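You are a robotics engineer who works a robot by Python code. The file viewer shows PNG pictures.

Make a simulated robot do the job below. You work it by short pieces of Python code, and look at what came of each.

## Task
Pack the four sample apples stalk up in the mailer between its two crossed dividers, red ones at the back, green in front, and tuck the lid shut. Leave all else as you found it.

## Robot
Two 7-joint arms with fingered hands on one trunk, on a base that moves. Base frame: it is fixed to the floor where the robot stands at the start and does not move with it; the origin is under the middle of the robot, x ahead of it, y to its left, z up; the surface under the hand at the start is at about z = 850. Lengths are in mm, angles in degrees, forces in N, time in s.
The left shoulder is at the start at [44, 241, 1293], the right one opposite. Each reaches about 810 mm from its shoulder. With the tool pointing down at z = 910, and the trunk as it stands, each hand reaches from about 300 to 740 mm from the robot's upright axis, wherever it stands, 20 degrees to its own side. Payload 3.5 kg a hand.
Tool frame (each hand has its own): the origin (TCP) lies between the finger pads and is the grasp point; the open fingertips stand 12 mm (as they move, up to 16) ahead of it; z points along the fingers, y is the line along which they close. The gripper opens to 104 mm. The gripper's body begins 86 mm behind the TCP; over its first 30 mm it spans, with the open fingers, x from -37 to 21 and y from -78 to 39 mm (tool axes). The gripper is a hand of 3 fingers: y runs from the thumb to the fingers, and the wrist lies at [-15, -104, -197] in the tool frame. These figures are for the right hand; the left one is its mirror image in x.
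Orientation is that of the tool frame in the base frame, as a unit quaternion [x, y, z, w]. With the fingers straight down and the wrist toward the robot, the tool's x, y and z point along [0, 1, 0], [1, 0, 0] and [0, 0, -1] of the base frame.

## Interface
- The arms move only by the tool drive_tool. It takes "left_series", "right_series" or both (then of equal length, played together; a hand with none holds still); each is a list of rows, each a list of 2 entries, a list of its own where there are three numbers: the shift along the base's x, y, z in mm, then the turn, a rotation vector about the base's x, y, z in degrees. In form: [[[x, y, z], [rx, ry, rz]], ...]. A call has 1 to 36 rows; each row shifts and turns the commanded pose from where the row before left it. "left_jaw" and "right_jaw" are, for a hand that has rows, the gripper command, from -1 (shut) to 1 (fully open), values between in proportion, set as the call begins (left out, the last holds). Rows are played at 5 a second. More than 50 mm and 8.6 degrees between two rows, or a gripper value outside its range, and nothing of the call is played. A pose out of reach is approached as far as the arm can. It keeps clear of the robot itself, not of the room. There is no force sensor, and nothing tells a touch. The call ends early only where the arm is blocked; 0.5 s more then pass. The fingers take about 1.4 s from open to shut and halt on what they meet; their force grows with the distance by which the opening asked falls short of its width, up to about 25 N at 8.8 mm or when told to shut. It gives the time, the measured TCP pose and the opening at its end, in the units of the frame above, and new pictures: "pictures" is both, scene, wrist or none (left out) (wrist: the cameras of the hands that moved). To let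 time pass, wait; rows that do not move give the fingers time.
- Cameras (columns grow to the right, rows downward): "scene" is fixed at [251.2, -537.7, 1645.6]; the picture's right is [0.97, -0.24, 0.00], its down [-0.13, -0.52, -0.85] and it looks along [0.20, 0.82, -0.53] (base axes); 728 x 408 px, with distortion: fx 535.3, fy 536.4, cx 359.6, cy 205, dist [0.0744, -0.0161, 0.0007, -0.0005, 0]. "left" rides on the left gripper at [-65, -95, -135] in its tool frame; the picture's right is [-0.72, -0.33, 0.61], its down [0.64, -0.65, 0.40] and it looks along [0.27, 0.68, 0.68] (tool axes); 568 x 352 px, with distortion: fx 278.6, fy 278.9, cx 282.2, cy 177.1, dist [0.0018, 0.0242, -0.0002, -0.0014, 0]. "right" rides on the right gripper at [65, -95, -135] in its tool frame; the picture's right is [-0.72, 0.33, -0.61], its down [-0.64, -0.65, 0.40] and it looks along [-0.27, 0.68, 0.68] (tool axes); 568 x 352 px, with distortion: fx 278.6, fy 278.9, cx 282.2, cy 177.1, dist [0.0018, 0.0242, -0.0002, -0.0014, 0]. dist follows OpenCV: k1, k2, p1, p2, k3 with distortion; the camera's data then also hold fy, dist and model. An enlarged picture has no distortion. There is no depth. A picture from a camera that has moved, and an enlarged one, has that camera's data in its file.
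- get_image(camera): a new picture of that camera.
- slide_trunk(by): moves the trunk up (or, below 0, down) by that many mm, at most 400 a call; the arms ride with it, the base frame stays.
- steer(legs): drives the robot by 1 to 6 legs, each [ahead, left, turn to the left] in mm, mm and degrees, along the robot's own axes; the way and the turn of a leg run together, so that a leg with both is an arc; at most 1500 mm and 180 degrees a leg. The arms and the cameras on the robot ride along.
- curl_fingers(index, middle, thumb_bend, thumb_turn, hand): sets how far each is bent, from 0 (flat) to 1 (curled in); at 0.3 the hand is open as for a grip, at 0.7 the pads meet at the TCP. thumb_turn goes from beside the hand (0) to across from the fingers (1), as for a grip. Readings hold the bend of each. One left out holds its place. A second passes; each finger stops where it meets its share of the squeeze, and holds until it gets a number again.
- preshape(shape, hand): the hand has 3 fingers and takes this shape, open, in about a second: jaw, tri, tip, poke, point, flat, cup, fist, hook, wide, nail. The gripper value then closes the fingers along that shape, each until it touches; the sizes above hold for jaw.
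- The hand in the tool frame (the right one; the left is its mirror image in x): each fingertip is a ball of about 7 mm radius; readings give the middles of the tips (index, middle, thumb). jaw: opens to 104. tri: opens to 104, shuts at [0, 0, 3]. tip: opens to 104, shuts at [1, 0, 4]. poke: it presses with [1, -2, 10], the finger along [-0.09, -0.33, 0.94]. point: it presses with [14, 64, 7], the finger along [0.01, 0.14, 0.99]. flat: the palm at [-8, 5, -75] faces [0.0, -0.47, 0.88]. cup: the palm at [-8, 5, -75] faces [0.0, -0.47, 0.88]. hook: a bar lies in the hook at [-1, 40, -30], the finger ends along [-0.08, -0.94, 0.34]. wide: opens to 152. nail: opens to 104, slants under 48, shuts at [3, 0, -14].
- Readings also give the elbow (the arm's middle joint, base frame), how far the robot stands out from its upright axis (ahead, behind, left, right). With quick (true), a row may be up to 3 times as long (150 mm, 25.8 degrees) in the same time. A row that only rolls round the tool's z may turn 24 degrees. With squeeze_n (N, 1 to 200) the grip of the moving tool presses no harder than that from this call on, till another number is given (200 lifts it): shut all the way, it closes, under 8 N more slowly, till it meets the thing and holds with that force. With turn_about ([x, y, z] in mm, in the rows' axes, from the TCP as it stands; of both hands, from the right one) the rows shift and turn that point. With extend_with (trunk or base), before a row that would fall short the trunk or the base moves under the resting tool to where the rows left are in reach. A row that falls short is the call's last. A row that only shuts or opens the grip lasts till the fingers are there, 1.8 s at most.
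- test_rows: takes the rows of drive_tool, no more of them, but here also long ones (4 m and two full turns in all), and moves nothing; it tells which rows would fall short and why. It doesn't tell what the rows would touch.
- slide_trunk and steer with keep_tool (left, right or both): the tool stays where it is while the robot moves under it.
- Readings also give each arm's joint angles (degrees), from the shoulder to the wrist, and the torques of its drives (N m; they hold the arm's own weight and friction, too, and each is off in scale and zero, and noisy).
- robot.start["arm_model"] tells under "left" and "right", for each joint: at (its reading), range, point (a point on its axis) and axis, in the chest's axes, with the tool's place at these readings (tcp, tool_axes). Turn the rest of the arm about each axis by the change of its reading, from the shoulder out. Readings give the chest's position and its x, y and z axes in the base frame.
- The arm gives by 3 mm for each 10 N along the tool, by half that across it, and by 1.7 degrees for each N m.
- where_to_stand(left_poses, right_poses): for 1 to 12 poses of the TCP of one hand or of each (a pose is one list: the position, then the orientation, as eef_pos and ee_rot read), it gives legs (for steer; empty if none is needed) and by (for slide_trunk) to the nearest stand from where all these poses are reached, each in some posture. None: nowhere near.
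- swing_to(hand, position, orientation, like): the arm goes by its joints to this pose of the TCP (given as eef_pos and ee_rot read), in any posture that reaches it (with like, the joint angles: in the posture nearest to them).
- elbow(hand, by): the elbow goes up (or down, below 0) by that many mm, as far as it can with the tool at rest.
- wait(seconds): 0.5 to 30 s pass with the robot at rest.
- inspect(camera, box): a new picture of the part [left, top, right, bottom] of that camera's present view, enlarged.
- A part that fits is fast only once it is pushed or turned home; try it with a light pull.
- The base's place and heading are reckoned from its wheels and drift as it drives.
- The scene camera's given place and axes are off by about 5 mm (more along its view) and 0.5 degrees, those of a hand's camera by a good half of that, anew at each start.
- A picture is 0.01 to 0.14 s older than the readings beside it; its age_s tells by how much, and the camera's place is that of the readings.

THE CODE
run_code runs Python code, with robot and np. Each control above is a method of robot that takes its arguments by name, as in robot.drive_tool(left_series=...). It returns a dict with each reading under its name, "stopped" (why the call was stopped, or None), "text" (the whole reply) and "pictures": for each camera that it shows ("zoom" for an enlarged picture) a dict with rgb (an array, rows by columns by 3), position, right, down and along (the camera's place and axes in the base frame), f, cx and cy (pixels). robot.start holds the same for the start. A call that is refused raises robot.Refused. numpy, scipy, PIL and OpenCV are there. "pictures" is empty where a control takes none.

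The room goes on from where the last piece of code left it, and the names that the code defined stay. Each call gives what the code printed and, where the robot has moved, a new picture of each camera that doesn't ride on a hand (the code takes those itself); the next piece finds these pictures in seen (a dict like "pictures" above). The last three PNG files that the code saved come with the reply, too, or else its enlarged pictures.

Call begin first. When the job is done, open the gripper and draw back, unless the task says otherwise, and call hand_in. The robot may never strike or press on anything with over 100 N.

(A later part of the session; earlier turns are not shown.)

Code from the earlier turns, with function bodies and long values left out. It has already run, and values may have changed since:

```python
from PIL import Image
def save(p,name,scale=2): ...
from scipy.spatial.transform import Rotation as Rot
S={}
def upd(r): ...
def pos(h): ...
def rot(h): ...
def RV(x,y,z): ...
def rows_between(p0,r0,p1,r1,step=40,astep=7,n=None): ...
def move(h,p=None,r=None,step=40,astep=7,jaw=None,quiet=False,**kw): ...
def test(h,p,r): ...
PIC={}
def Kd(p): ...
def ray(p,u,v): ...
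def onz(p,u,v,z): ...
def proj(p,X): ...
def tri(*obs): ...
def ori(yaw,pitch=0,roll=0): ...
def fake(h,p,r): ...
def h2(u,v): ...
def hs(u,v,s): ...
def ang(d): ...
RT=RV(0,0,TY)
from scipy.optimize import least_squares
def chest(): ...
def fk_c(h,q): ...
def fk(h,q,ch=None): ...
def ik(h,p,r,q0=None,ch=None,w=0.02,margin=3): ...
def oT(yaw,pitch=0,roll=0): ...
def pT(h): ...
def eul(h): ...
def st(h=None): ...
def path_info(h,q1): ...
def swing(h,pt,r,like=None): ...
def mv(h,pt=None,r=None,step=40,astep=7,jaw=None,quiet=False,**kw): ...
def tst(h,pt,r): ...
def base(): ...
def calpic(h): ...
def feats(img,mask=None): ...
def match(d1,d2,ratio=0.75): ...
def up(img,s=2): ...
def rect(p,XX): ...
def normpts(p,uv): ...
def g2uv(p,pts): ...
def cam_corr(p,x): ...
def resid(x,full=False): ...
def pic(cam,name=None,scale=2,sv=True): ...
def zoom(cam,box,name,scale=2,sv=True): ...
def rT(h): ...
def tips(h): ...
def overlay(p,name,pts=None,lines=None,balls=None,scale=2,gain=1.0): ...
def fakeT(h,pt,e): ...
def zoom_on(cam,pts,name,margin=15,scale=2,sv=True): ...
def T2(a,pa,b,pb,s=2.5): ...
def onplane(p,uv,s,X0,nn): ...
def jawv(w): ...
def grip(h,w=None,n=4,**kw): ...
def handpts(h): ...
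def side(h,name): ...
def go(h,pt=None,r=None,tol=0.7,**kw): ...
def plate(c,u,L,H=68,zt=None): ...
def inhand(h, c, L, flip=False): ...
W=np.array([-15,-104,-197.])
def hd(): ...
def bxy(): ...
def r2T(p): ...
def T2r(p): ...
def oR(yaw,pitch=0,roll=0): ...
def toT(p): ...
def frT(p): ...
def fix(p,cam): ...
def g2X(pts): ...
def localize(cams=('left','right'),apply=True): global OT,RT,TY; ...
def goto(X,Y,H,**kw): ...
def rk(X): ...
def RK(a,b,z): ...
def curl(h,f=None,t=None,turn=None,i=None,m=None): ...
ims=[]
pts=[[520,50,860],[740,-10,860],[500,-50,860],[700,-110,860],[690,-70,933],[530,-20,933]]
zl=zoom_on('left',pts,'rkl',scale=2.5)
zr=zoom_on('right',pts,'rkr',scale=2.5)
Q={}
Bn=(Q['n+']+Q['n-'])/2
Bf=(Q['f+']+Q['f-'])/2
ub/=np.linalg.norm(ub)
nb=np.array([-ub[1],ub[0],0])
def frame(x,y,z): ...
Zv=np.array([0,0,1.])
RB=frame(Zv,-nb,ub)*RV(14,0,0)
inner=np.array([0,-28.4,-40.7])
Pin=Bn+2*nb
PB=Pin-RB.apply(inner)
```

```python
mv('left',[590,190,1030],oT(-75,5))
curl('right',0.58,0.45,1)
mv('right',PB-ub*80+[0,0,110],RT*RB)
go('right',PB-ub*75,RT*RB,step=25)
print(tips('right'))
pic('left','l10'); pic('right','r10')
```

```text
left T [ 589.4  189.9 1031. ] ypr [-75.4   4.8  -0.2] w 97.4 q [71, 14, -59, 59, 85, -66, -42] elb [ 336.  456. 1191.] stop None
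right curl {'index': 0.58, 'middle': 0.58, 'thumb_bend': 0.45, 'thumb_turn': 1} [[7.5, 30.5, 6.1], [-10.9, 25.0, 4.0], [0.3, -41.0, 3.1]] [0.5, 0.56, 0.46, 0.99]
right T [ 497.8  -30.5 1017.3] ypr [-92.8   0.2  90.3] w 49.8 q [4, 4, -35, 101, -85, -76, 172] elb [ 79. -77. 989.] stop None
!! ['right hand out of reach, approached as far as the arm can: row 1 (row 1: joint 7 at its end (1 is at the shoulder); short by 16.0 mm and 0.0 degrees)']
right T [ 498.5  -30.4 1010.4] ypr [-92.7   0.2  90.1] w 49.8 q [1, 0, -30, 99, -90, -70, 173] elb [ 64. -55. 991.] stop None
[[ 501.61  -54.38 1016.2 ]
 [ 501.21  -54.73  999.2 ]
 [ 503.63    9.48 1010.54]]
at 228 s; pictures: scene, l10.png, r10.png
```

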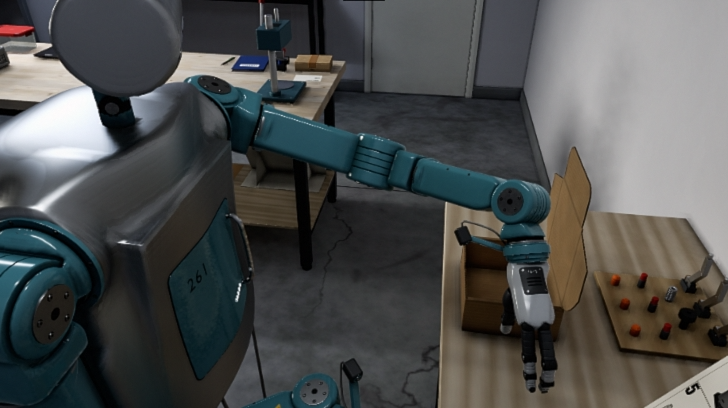

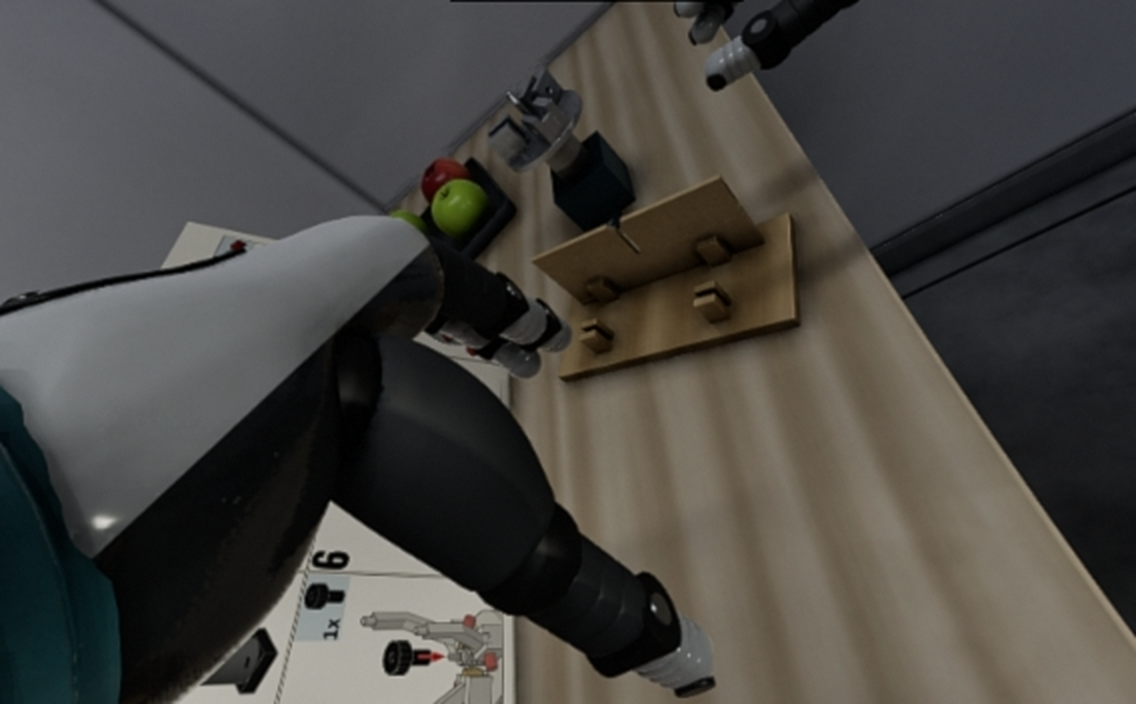

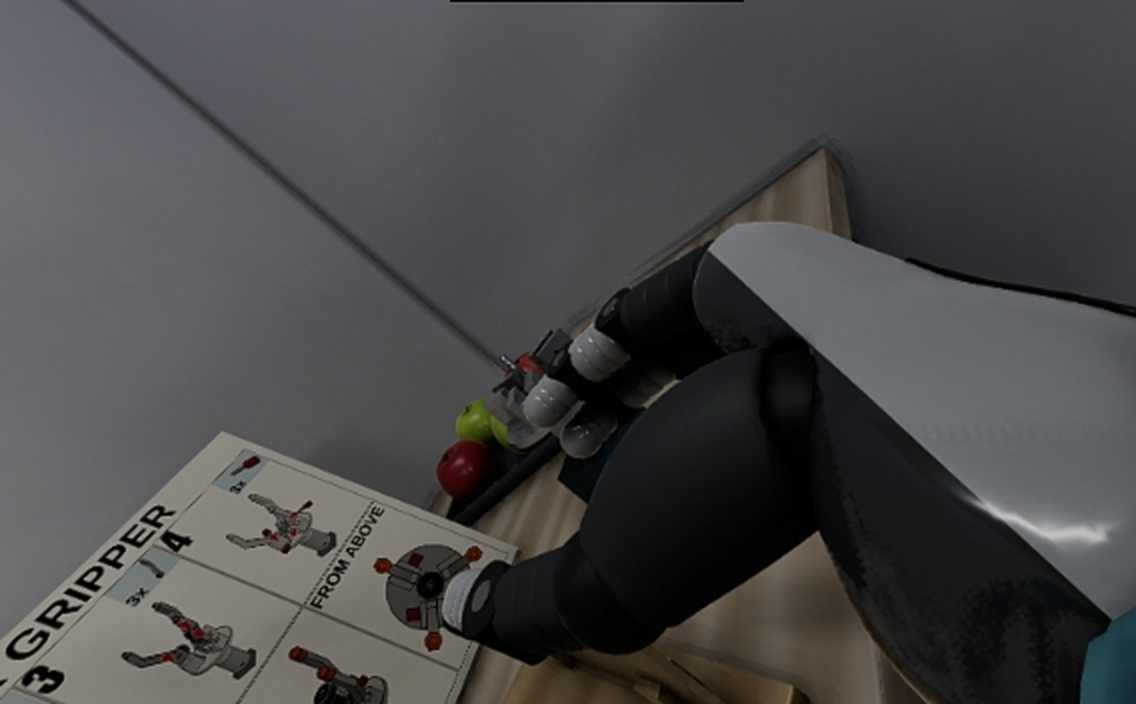

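```python
mv('left',[520,400,1150],oT(-40,10))
tgt=PB-ub*80+[0,0,110]
q,e=ik('right',frT(tgt),RT*RB,[10,5,-30,95,95,70,0]); print(q,e); path_info('right',q)
r=swing('right',tgt,RT*RB,q); print(r['text'][-600:])
```

```text
left T [ 520.6  398.5 1148.4] ypr [-39.7  10.4  -0. ] w 97.4 q [65, 60, -47, 110, 79, -64, 4] elb [ 218.  661. 1227.] stop None
[  4.7    5.88 -36.71 100.93  97.    77.58  -8.22] 0.0011309274803579577
[ 499.  -30. 1010.] [ 64. -56. 990.] [307.  83. 994.]
[521. 117. 939.] [ 68. -62. 990.] [307.  83. 996.]
[480. 225. 999.] [ 71. -68. 990.] [307.  83. 998.]
[ 462.  205. 1105.] [ 75. -74. 990.] [307.  83. 999.]
[ 489.   85. 1130.] [ 79. -79. 991.] [ 307.   83. 1001.]
[ 498.  -32. 1017.] [ 83. -85. 991.] [ 306.   83. 1002.]
right T [ 497.8  -31.5 1016.4] ypr [-92.9  -0.1  89.8] w 49.8 q [7, 8, -40, 101, 100, 81, -8] elb [ 91. -99. 993.] stop None
 0.688, 0.158]
right_gripper_width: 49.8
right_shape: fingers
right_bend: [0.57, 0.57, 0.47, 1.0]
right_fingertips: [[5.7, 23.8, 4.2], [-11.3, 24.1, 3.8], [0.3, -40.1, 3.2]]
right_joint angles: [6.6, 8.1, -39.6, 101.0, 99.5, 80.7, -8.1]
right_joint torques: [6.04, -0.29, 0.29, 4.08, -0.82, -0.33, 0.18]
right_elbow: [46.2, -130.1, 993.3]
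trunk travel left (down, up): [-388.0, 366.0]
robot x, y, heading: [78.6, 144.7, -23.0]
stands out: [577.0, 240.0, 566.0, 328.0]
chest position: [100.1, 138.0, 1293.8]
chest axes: [[0.9177, -0.3915, -0.068], [0.3924, 0.9198, -0.0001], [0.0626, -0.0266, 0.9977]]
at 237 s; pictures: scene
```

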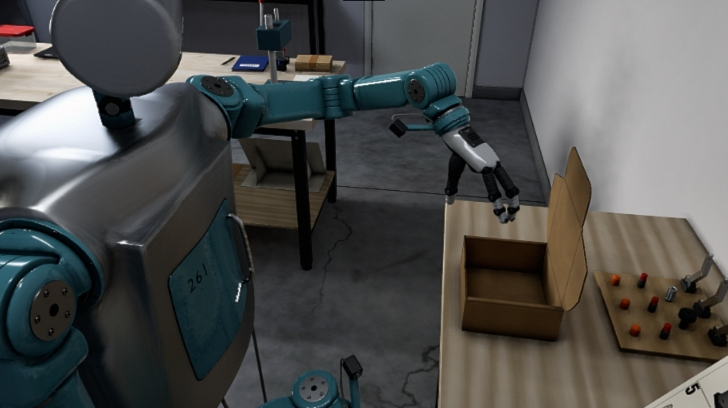

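```python
go('right',PB-ub*75,RT*RB,step=25)
mv('left',[560,190,1040],oT(-80,5))
print(tips('right'))
def Bline(): return plate((Bn+Bf)/2,ub,162)
p=pic('left','l10',sv=False); overlay(p,'l10',lines=[Bline()],balls=[(t,7) for t in tips('right')],gain=1.3)
p=pic('right','r10',sv=False); overlay(p,'r10',lines=[Bline()],gain=1.3)
```

```text
right T [502.2 -33.2 907.6] ypr [-92.9   0.1  90.2] w 49.8 q [9, 5, -41, 74, 95, 79, 16] elb [105. -80. 993.] stop None
left T [ 559.1  192.6 1041.1] ypr [-80.3   5.    0. ] w 97.4 q [70, 18, -59, 68, 87, -68, -41] elb [ 331.  477. 1188.] stop None
[[505.11 -56.76 913.11]
 [504.64 -57.12 896.11]
 [507.48   7.07 907.39]]
at 244 s; pictures: scene, l10.png, r10.png
```

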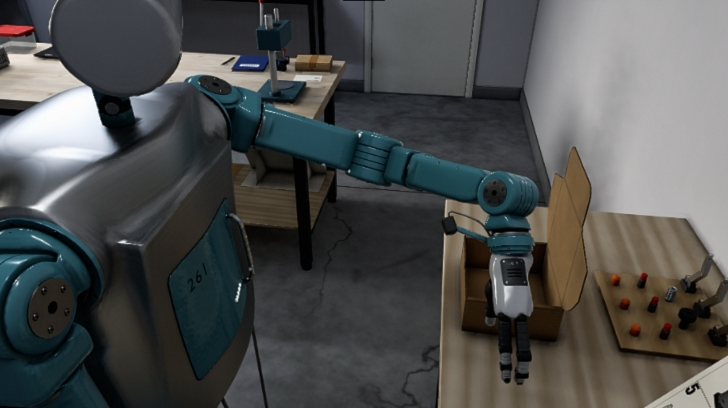

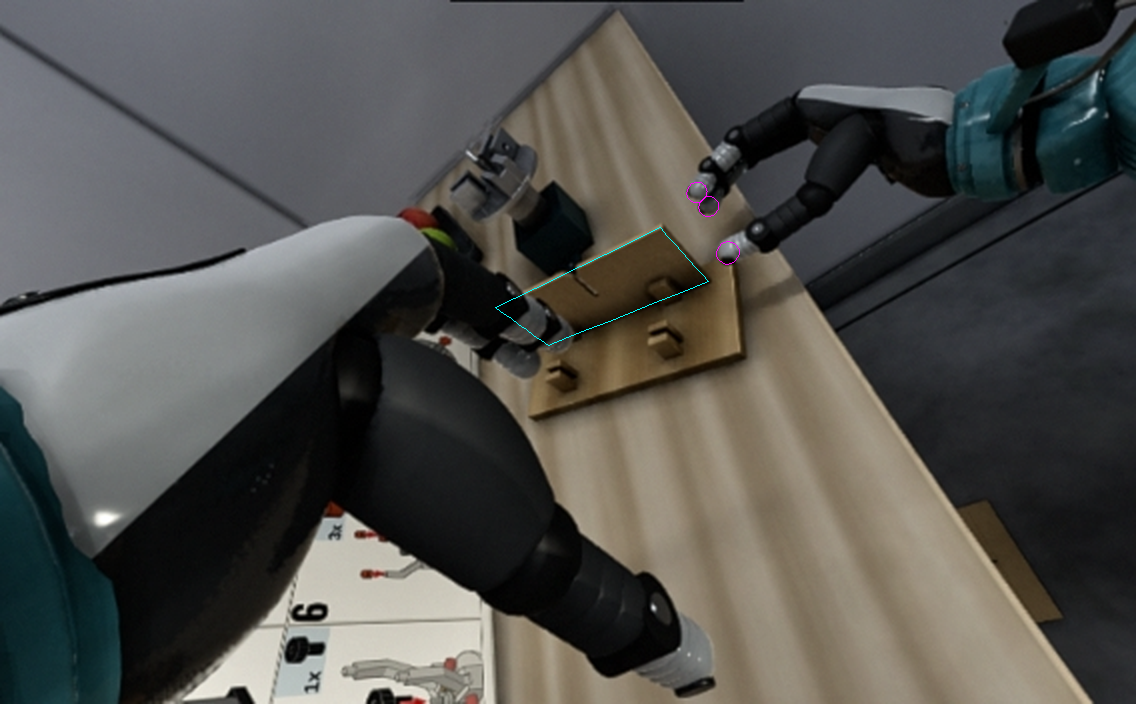

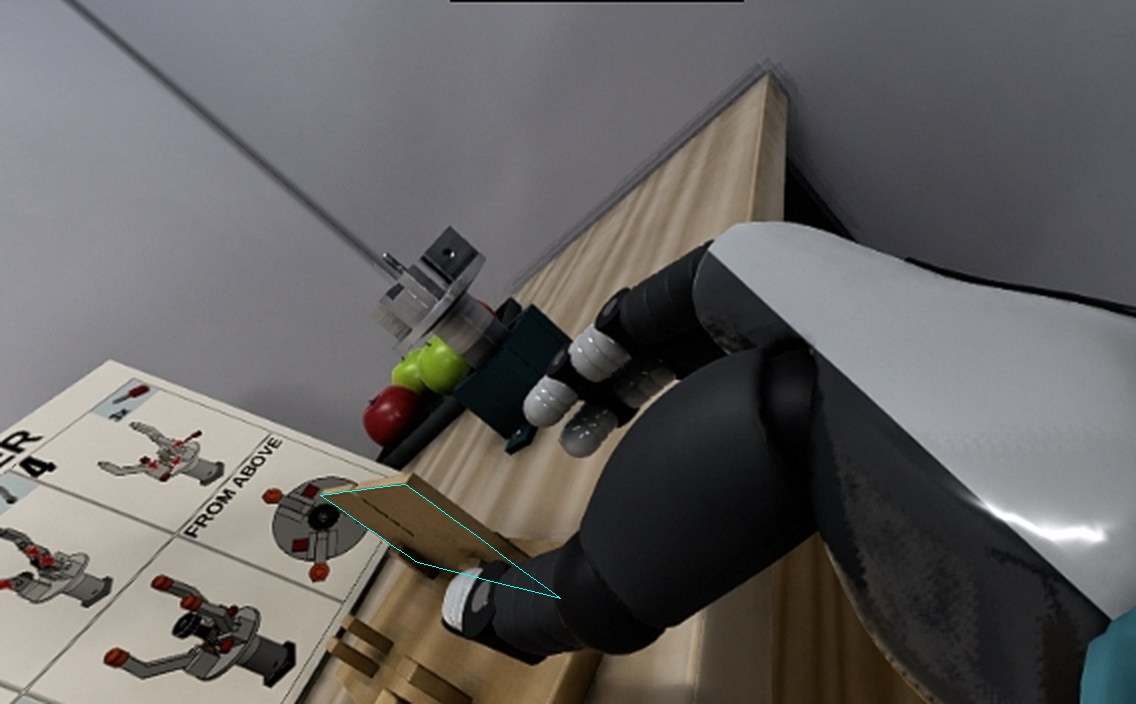

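```python
PB2=PB-1.0*nb
go('right',PB2,RT*RB,step=15)
curl('right',0.68,0.54,1)
def watch(nm='w'):
    zl=zoom_on('left',[pT('right')+rT('right').apply(x) for x in ([0,0,-110],[60,0,0],[-60,0,0],[0,60,0],[0,-60,-60],[0,0,125])],nm+'l',margin=5)
    zr=zoom('right',[130,130,400,352],nm+'r')
watch()
```

```text
right T [573.4 -56.  908. ] ypr [-93.    0.3  89.7] w 49.8 q [21, 3, -39, 59, 98, 73, 20] elb [ 160.  -74. 1007.] stop None
right curl {'index': 0.68, 'middle': 0.68, 'thumb_bend': 0.54, 'thumb_turn': 1} [[6.5, 10.2, 4.1], [-11.3, 10.1, 4.0], [0.1, -28.6, 2.7]] [0.68, 0.68, 0.55, 1.0]
at 250 s; pictures: scene, wl.png, wr.png
```

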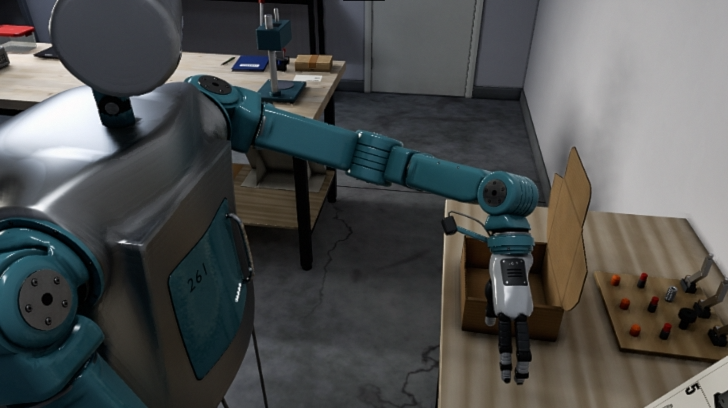

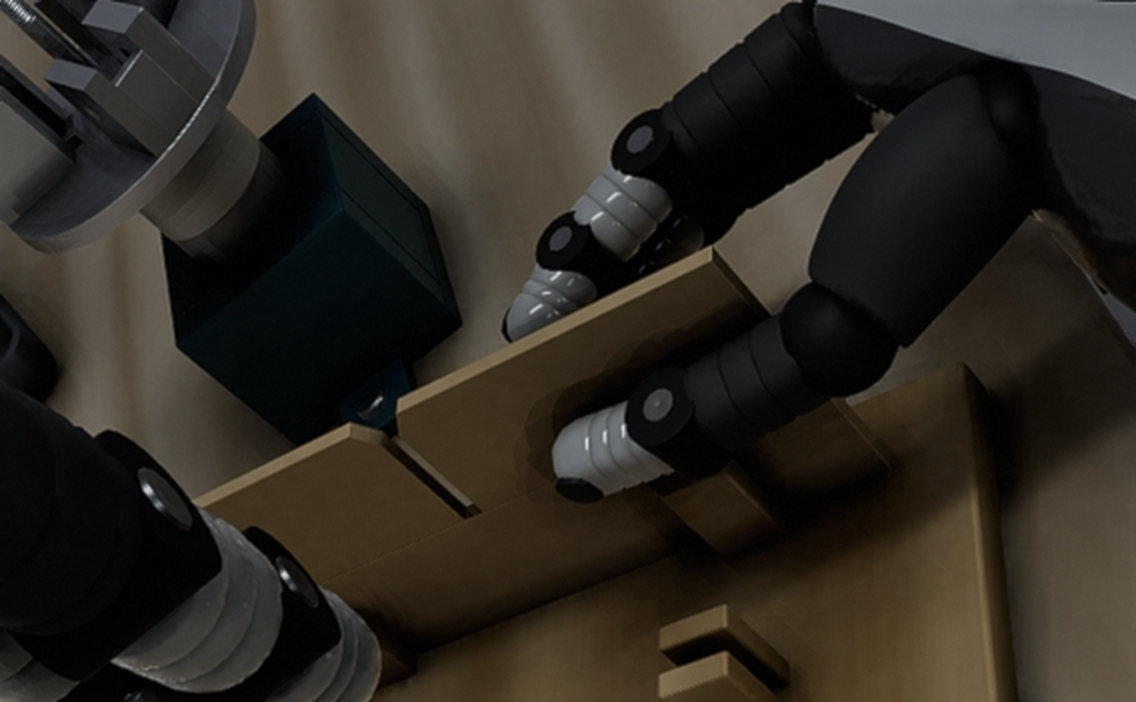

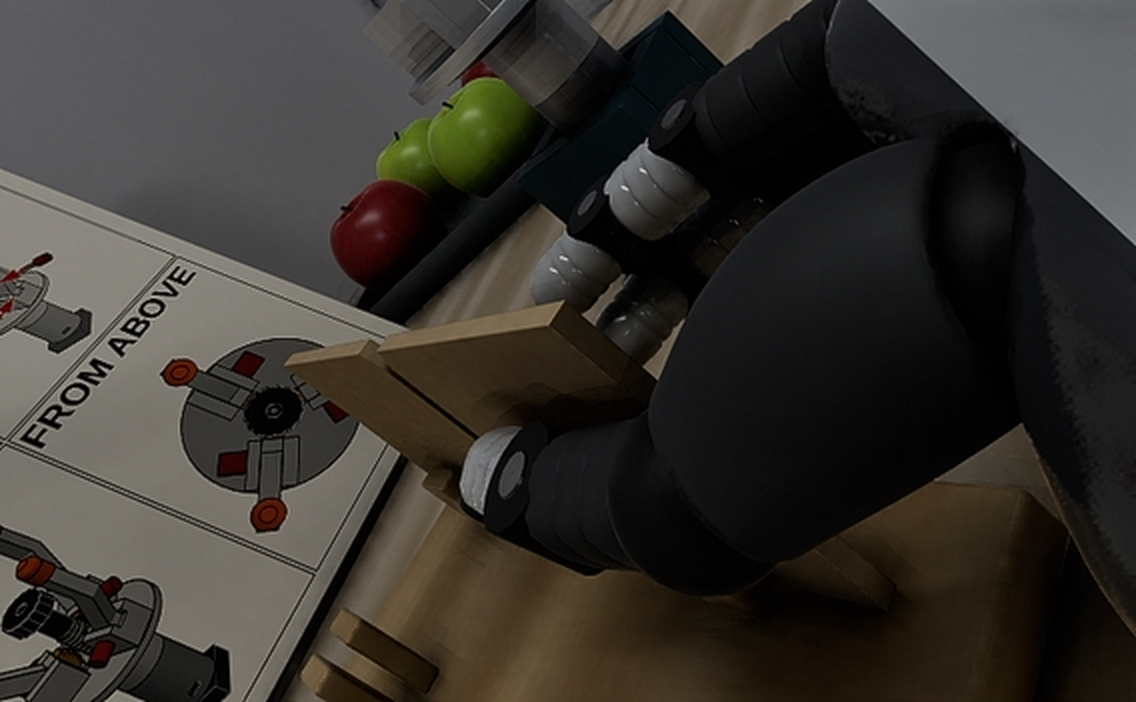

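```python
def hold(h,n=1,**kw): return upd(robot.drive_tool(**{h+'_series':[[[0,0,0],[0,0,0]]]*n},**kw))
hold('right',squeeze_n=14)
curl('right',t=0.585)
curl('right',0.77)
curl('right',0.86)
hold('right',3); print(S['right_fingertips'],S['right_bend'])
watch()
```

```text
right curl {'thumb_bend': 0.585} [[6.5, 10.2, 4.1], [-11.3, 10.1, 4.0], [-1.4, -24.5, 3.2]] [0.68, 0.68, 0.58, 1.0]
right curl {'index': 0.77, 'middle': 0.77} [[4.8, -6.6, -5.1], [-9.7, -6.0, -9.2], [0.4, -23.9, 2.3]] [0.76, 0.77, 0.58, 1.0]
right curl {'index': 0.86, 'middle': 0.86} [[4.7, -12.8, -14.0], [-8.5, -13.0, -19.4], [-0.6, -27.0, 3.3]] [0.8, 0.82, 0.58, 1.0]
[[4.8, -12.6, -16.5], [-8.5, -13.0, -19.4], [-0.6, -27.0, 3.3]] [0.81, 0.82, 0.42, 1.0]
at 259 s; pictures: scene, wl.png, wr.png
```

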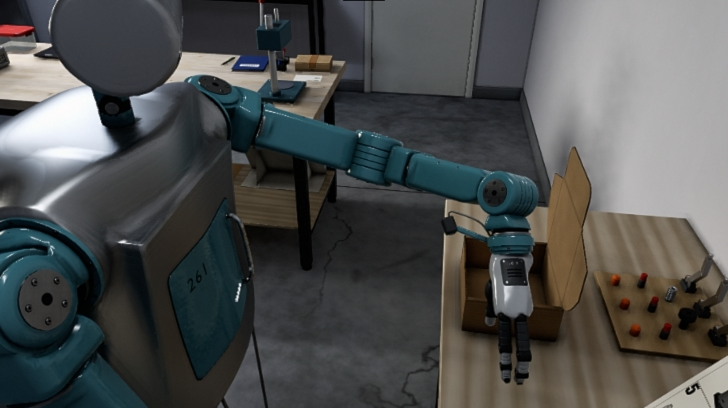

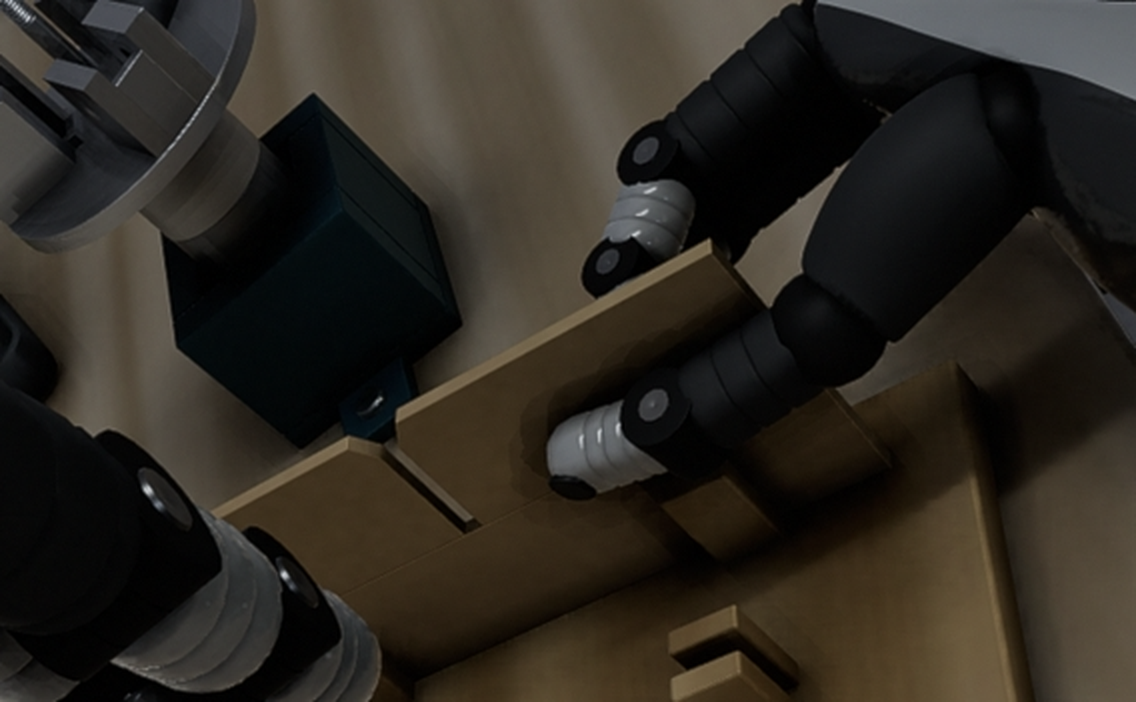

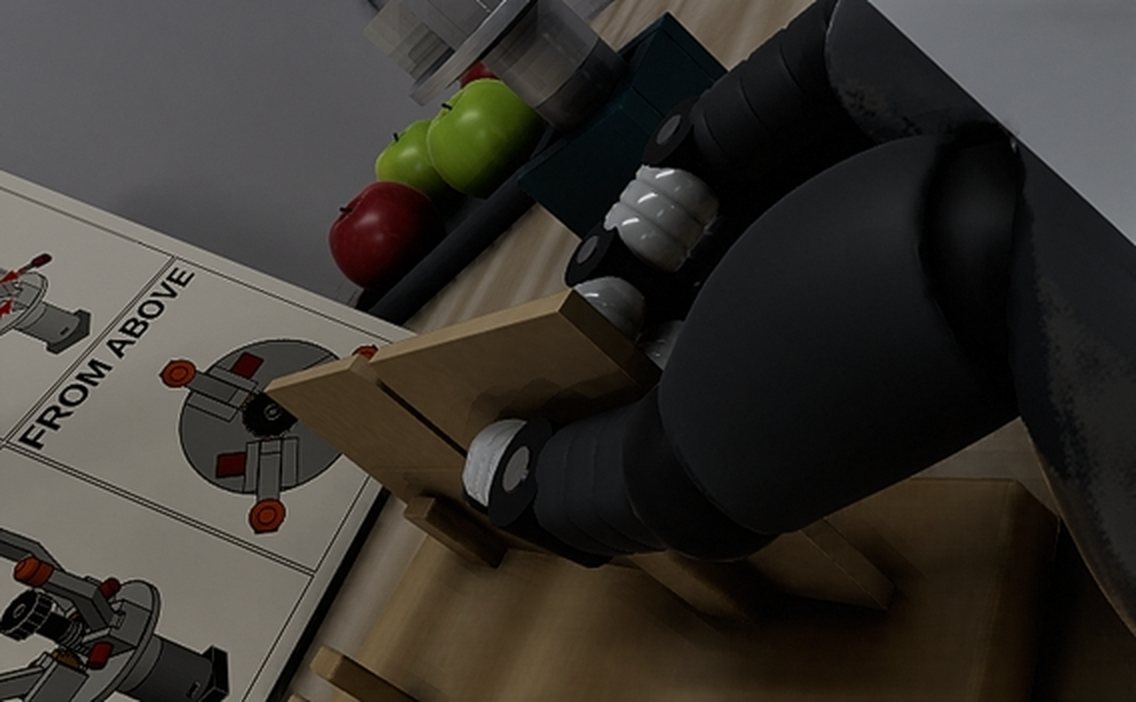

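```python
mv('right',pT('right')+[0,0,32],step=8)
z0=zoom('right',[130,130,400,352],'g0',sv=False); print(S['right_fingertips'])
upd(robot.wait(seconds=10)); print(S['right_fingertips'])
z1=zoom('right',[130,130,400,352],'g1',sv=False)
Image.fromarray(np.vstack([np.hstack([z0['rgb'],z1['rgb']]),np.hstack([PIC['wr']['rgb'],np.clip(128+2*(z1['rgb'].astype(int)-z0['rgb']),0,255).astype(np.uint8)])])).save('diff.png')
watch()
```

```text
right T [574.4 -56.8 940.3] ypr [-92.9   0.4  89.9] w 10.8 q [19, 5, -37, 70, 100, 73, 12] elb [ 152.  -78. 1008.] stop None
[[4.8, -12.6, -16.5], [-8.2, -13.9, -20.3], [-2.4, -26.3, 4.3]]
[[4.8, -12.6, -16.5], [-8.2, -13.9, -20.3], [-2.4, -26.3, 4.3]]
at 274 s; pictures: scene, diff.png, wl.png, wr.png
```

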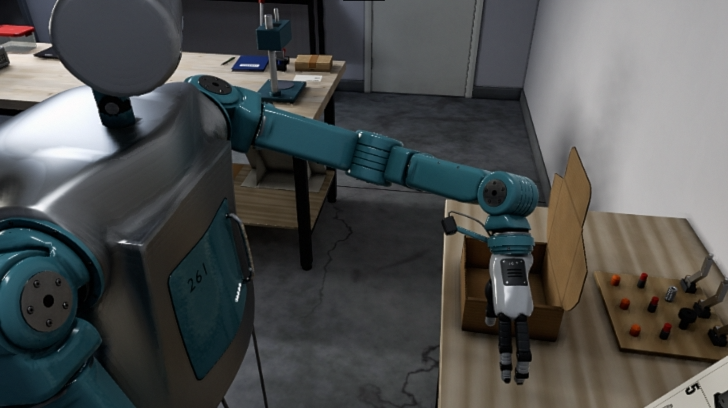

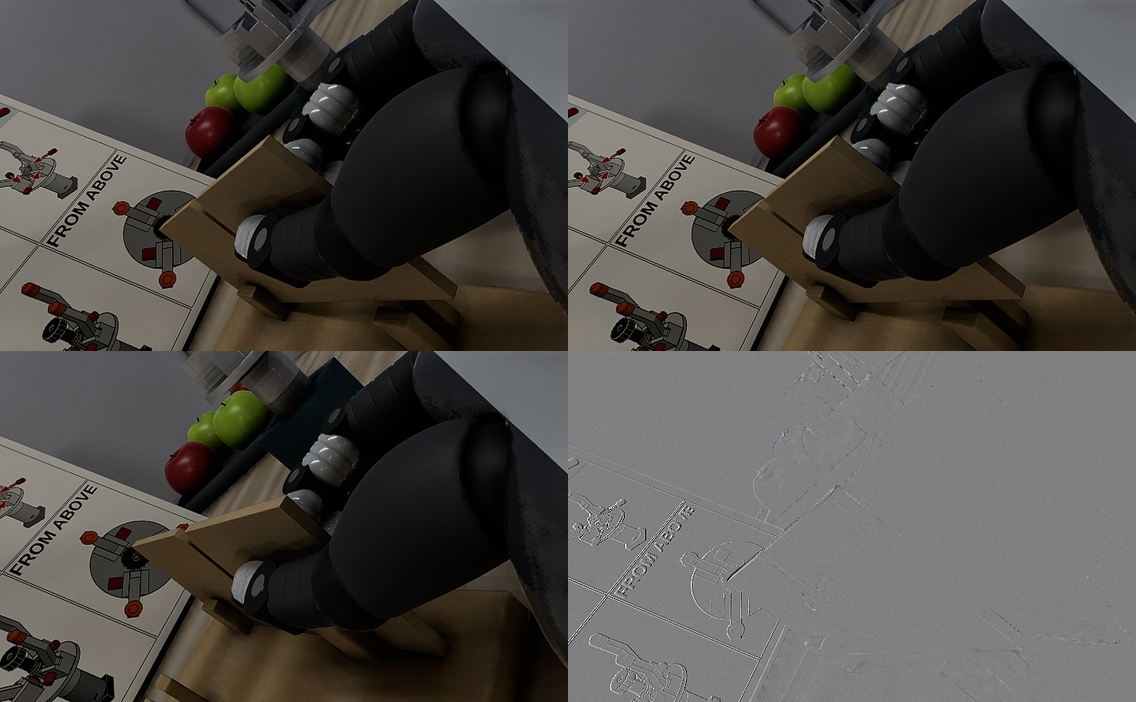

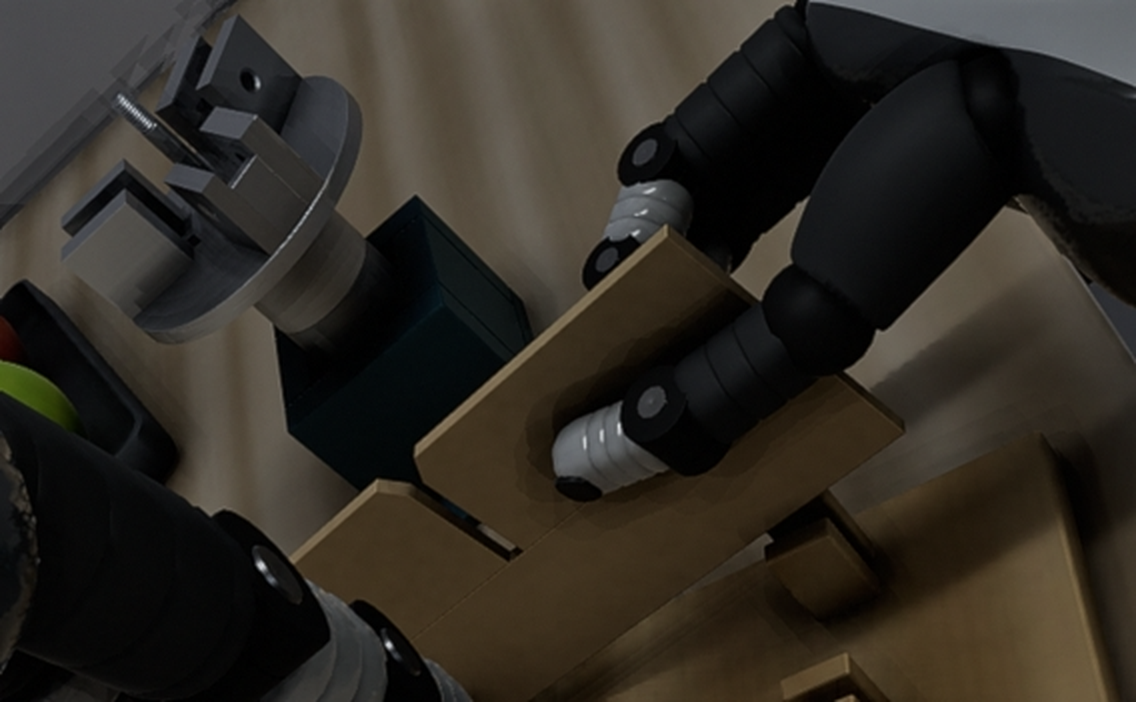

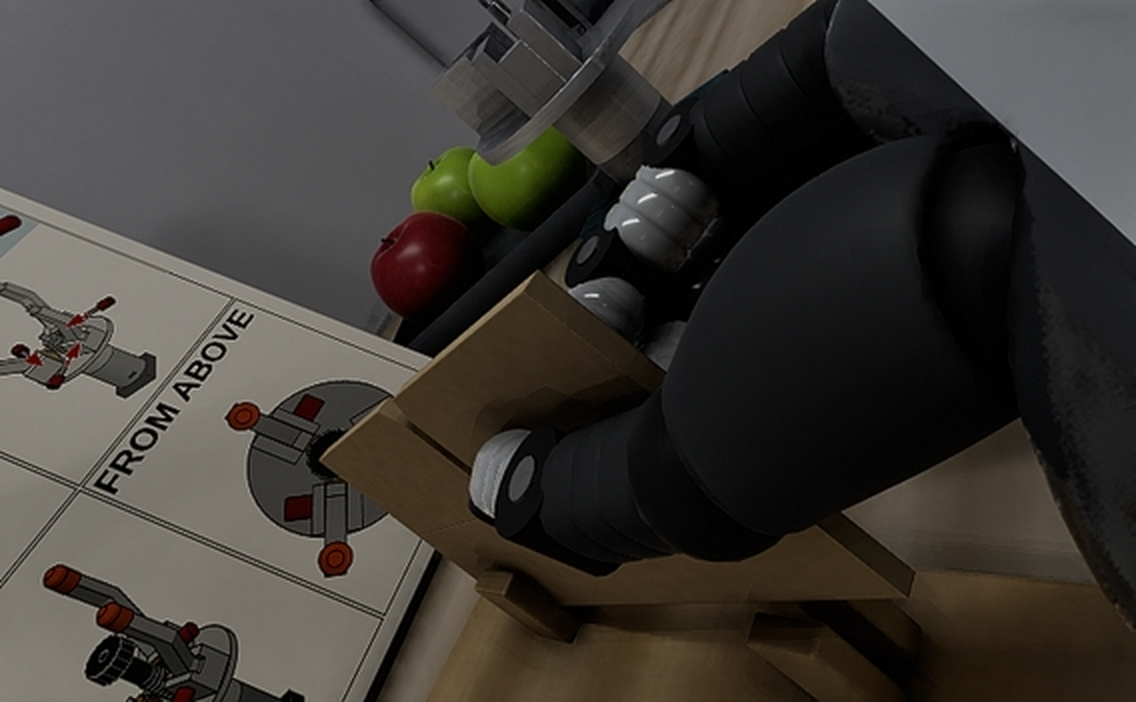

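```python
mv('left',[590,190,1020],oT(-55,15))
zl=zoom_on('left',[[520,50,860],[740,-10,860],[500,-50,860],[700,-110,860],[690,-70,933],[530,-20,980]],'rkl',scale=2.5)
```

```text
left T [ 591.   189.1 1020.1] ypr [-55.   14.9  -0.2] w 97.4 q [62, 23, -60, 80, 68, -48, -12] elb [ 308.  506. 1157.] stop None
at 278 s; pictures: scene, rkl.png
```

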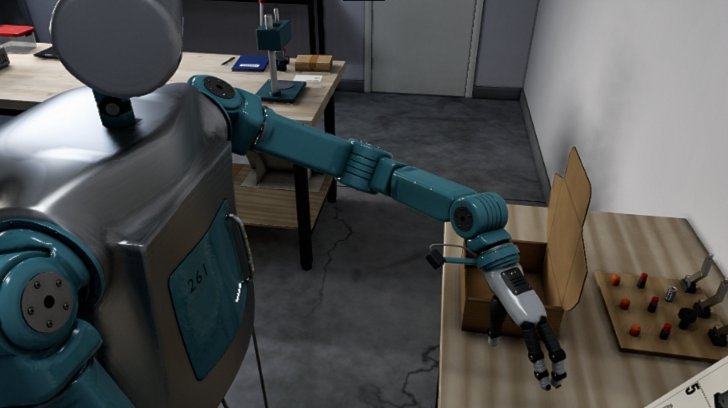

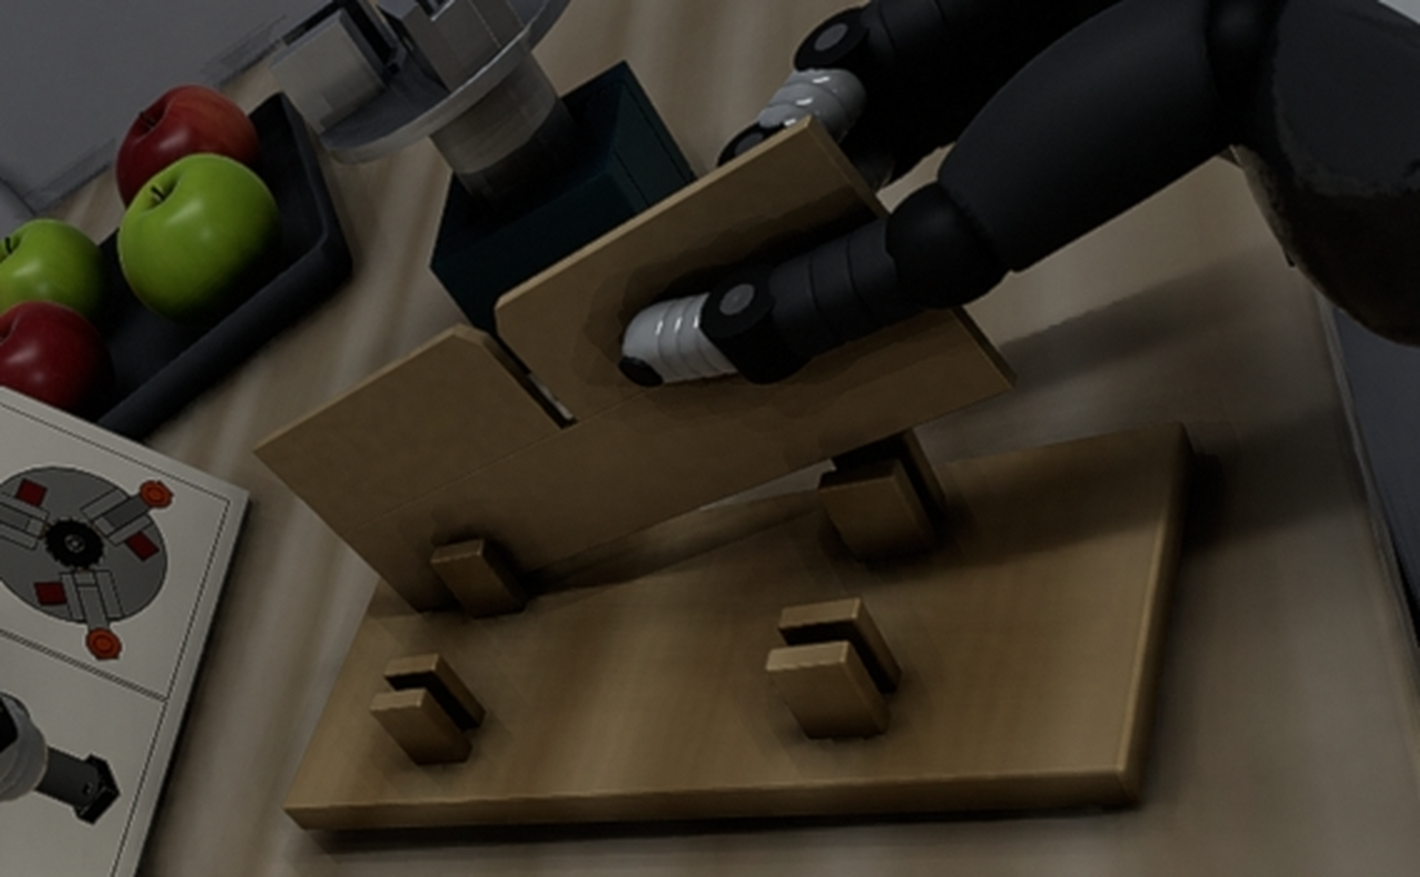

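```python
def fitpose(obs,p0,r0,prior=None):
    # obs: (picture, model point, (u,v), scale)
    def f(x):
        R_=Rot.from_rotvec(x[3:],degrees=True)*r0
        return np.concatenate([proj(p,np.array(p0)+x[:3]+R_.apply(m))[0]-hs(*uv,s) for p,m,uv,s in obs]+([x*np.array(prior)] if prior is not None else []))
    s=least_squares(f,np.zeros(6)); print('fit rms',round(float(np.std(s.fun)),2),'max',round(float(np.abs(s.fun).max()),1))
    return np.array(p0)+s.x[:3],Rot.from_rotvec(s.x[3:],degrees=True)*r0
# plate model: x along, y thickness, z up (slot at the top), origin at the centre
def pm(s,t,h): return np.array([s,t*1.9,h])
zr=PIC['wr']
obs=[(zl,pm(-81,1,34),(805,122),2.5),(zl,pm(-81,1,-34),(1009,392),2.5),(zl,pm(81,1,34),(254,451),2.5),(zl,pm(81,1,-34),(417,611),2.5),(zl,pm(-6.5,1,34),(495,302),2.5),(zl,pm(6.5,1,34),(452,329),2.5),(zl,pm(2.4,1,0),(556,429),2.5),
 (zr,pm(-81,1,34),(528,277),2),(zr,pm(-81,1,-34),(908,597),2),(zr,pm(81,1,34),(321,453),2),(zr,pm(-6.5,1,34),(393,398),2)]
for oo in (obs[:7],obs[7:],obs):
    pB,rB=fitpose(oo,[612,-50,915],RV(0,0,-14)); print(pB,rB.as_euler('ZYX',degrees=True))
def rel(h,p,r): return rT(h).inv().apply(p-pT(h)),rT(h).inv()*r
HB=rel('right',pB,rB); print(HB[0],HB[1].as_matrix())
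```

```text
fit rms 0.72 max 1.7
[609.07 -41.64 922.97] [-11.18  10.39   6.21]
fit rms 1.15 max 2.6
[608.42 -45.43 920.96] [-10.5    9.77   5.71]
fit rms 1.56 max 3.8
[610.59 -46.02 920.04] [-10.09   9.71   6.21]
[-20.03 -12.84  35.49] [[-0.17  0.11  0.98]
 [ 0.12 -0.98  0.13]
 [ 0.98  0.14  0.15]]
at 278 s; pictures: none, as the robot has not moved
```

```python
def rot_about(h,pivot,Rw,shift=(0,0,0),**kw):
    pivot=np.array(pivot,float); pt=pivot+Rw.apply(pT(h)-pivot)+np.array(shift,float)
    return mv(h,pt,RT*Rw*rT(h),**kw)
def axr(a,deg): a=np.array(a,float); return Rot.from_rotvec(a/np.linalg.norm(a)*deg,degrees=True)
ub2=RV(0,0,-10.5).apply([1,0,0]); nb2=RV(0,0,-10.5).apply([0,1,0])
rot_about('right',pB+rB.apply([50,0,-25]),axr(rB.apply([1,0,0]),-6),astep=2)
gp=pT('right')+rT('right').apply([0,-20,-15])
rot_about('right',gp,axr(nb2,10),astep=2.5)
z0=zoom('right',[130,130,400,352],'g0',sv=False)
mv('right',pT('right')+[0,0,35],step=7)
z1=zoom('right',[130,130,400,352],'g1',sv=False); print(S['right_fingertips'])
Image.fromarray(np.hstack([z0['rgb'],z1['rgb']])).save('diff.png')
zl=zoom_on('left',[[520,50,860],[740,-10,860],[500,-50,860],[700,-110,860],[690,-70,933],[530,-20,1010]],'rkl',scale=2.5)
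```

```text
right T [574.7 -52.5 943.1] ypr [-92.1   6.   89. ] w 10.4 q [20, 6, -40, 69, 99, 75, 8] elb [ 158.  -88. 1008.] stop None
right T [574.4 -53.8 938.9] ypr [-91.2   4.4  79.7] w 10.2 q [17, 7, -36, 78, 108, 72, -6] elb [ 150.  -88. 1006.] stop None
right T [574.9 -52.4 973.9] ypr [-91.1   4.5  79.2] w 10.1 q [17, 7, -35, 86, 110, 73, -15] elb [ 143.  -92. 1004.] stop None
[[4.8, -12.6, -16.5], [-6.6, -18.1, -24.6], [6.7, -29.0, 2.6]]
at 285 s; pictures: scene, diff.png, rkl.png
```

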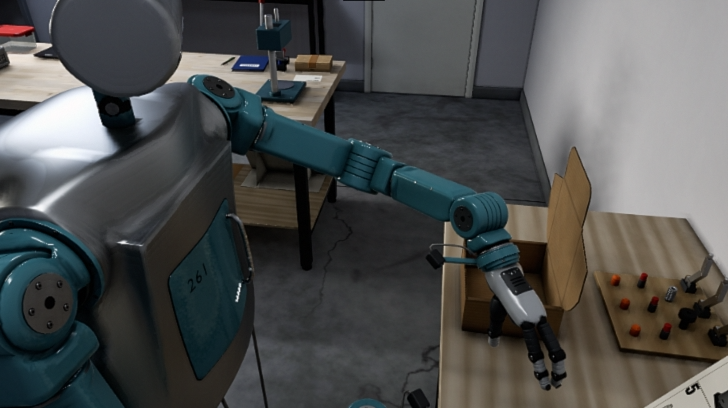

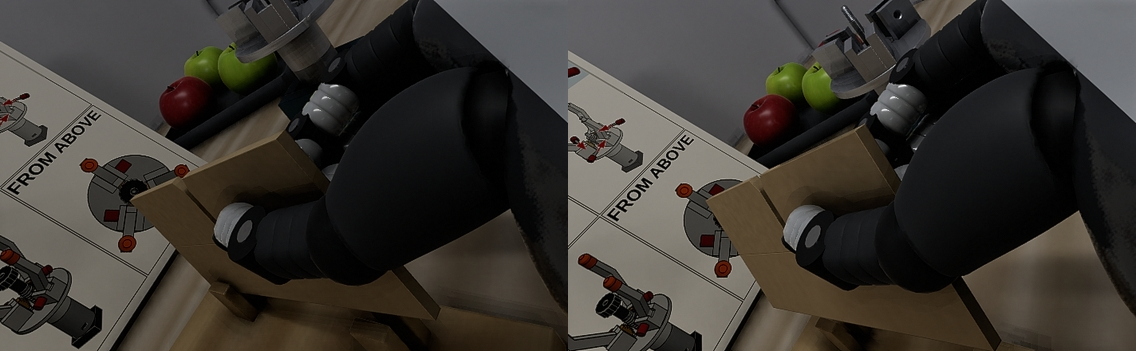

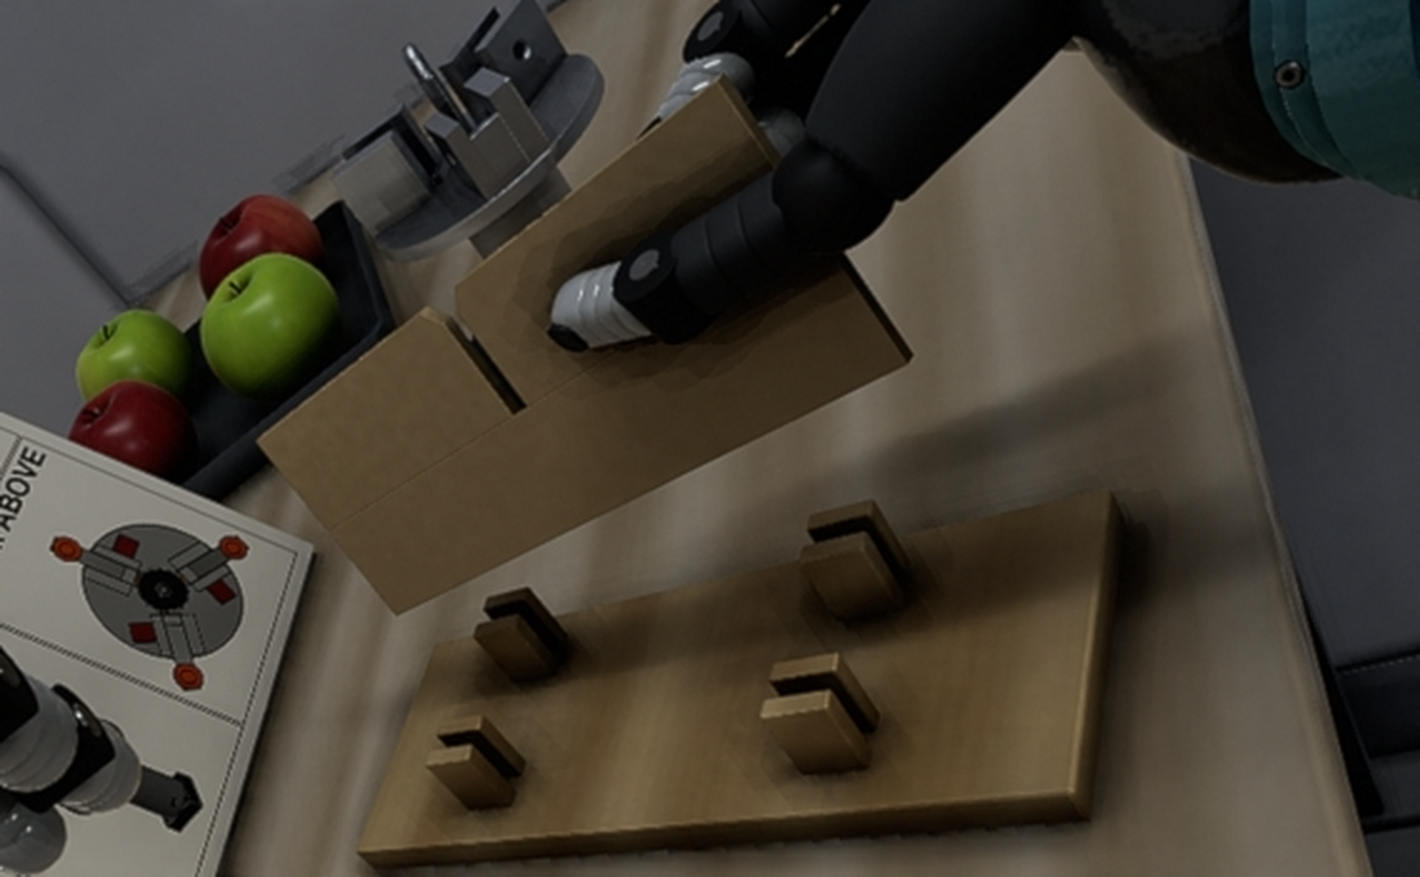

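```python
print(S['right_bend'])
upd(robot.wait(seconds=3)); print(S['right_fingertips'],S['right_bend'])
z0=zoom('right',[130,130,400,352],'g0',sv=False)
curl('right',i=0.83,m=0.825)
hold('right',3); print(S['right_fingertips'],S['right_bend'])
z1=zoom('right',[130,130,400,352],'g1',sv=True)
Image.fromarray(np.hstack([z0['rgb'],z1['rgb']])).save('diff.png')
```

```text
[0.81, 0.85, 0.45, 1.0]
[[4.8, -12.6, -16.5], [-7.4, -18.3, -25.9], [6.7, -29.0, 2.6]] [0.81, 0.85, 0.45, 1.0]
right curl {'index': 0.83, 'middle': 0.825} [[4.8, -15.1, -21.7], [-8.7, -11.7, -20.4], [7.0, -29.0, 2.9]] [0.83, 0.82, 0.45, 1.0]
[[4.8, -15.1, -21.7], [-9.1, -11.3, -20.7], [7.0, -29.0, 2.9]] [0.83, 0.82, 0.45, 1.0]
at 293 s; pictures: scene, g1.png, diff.png
```

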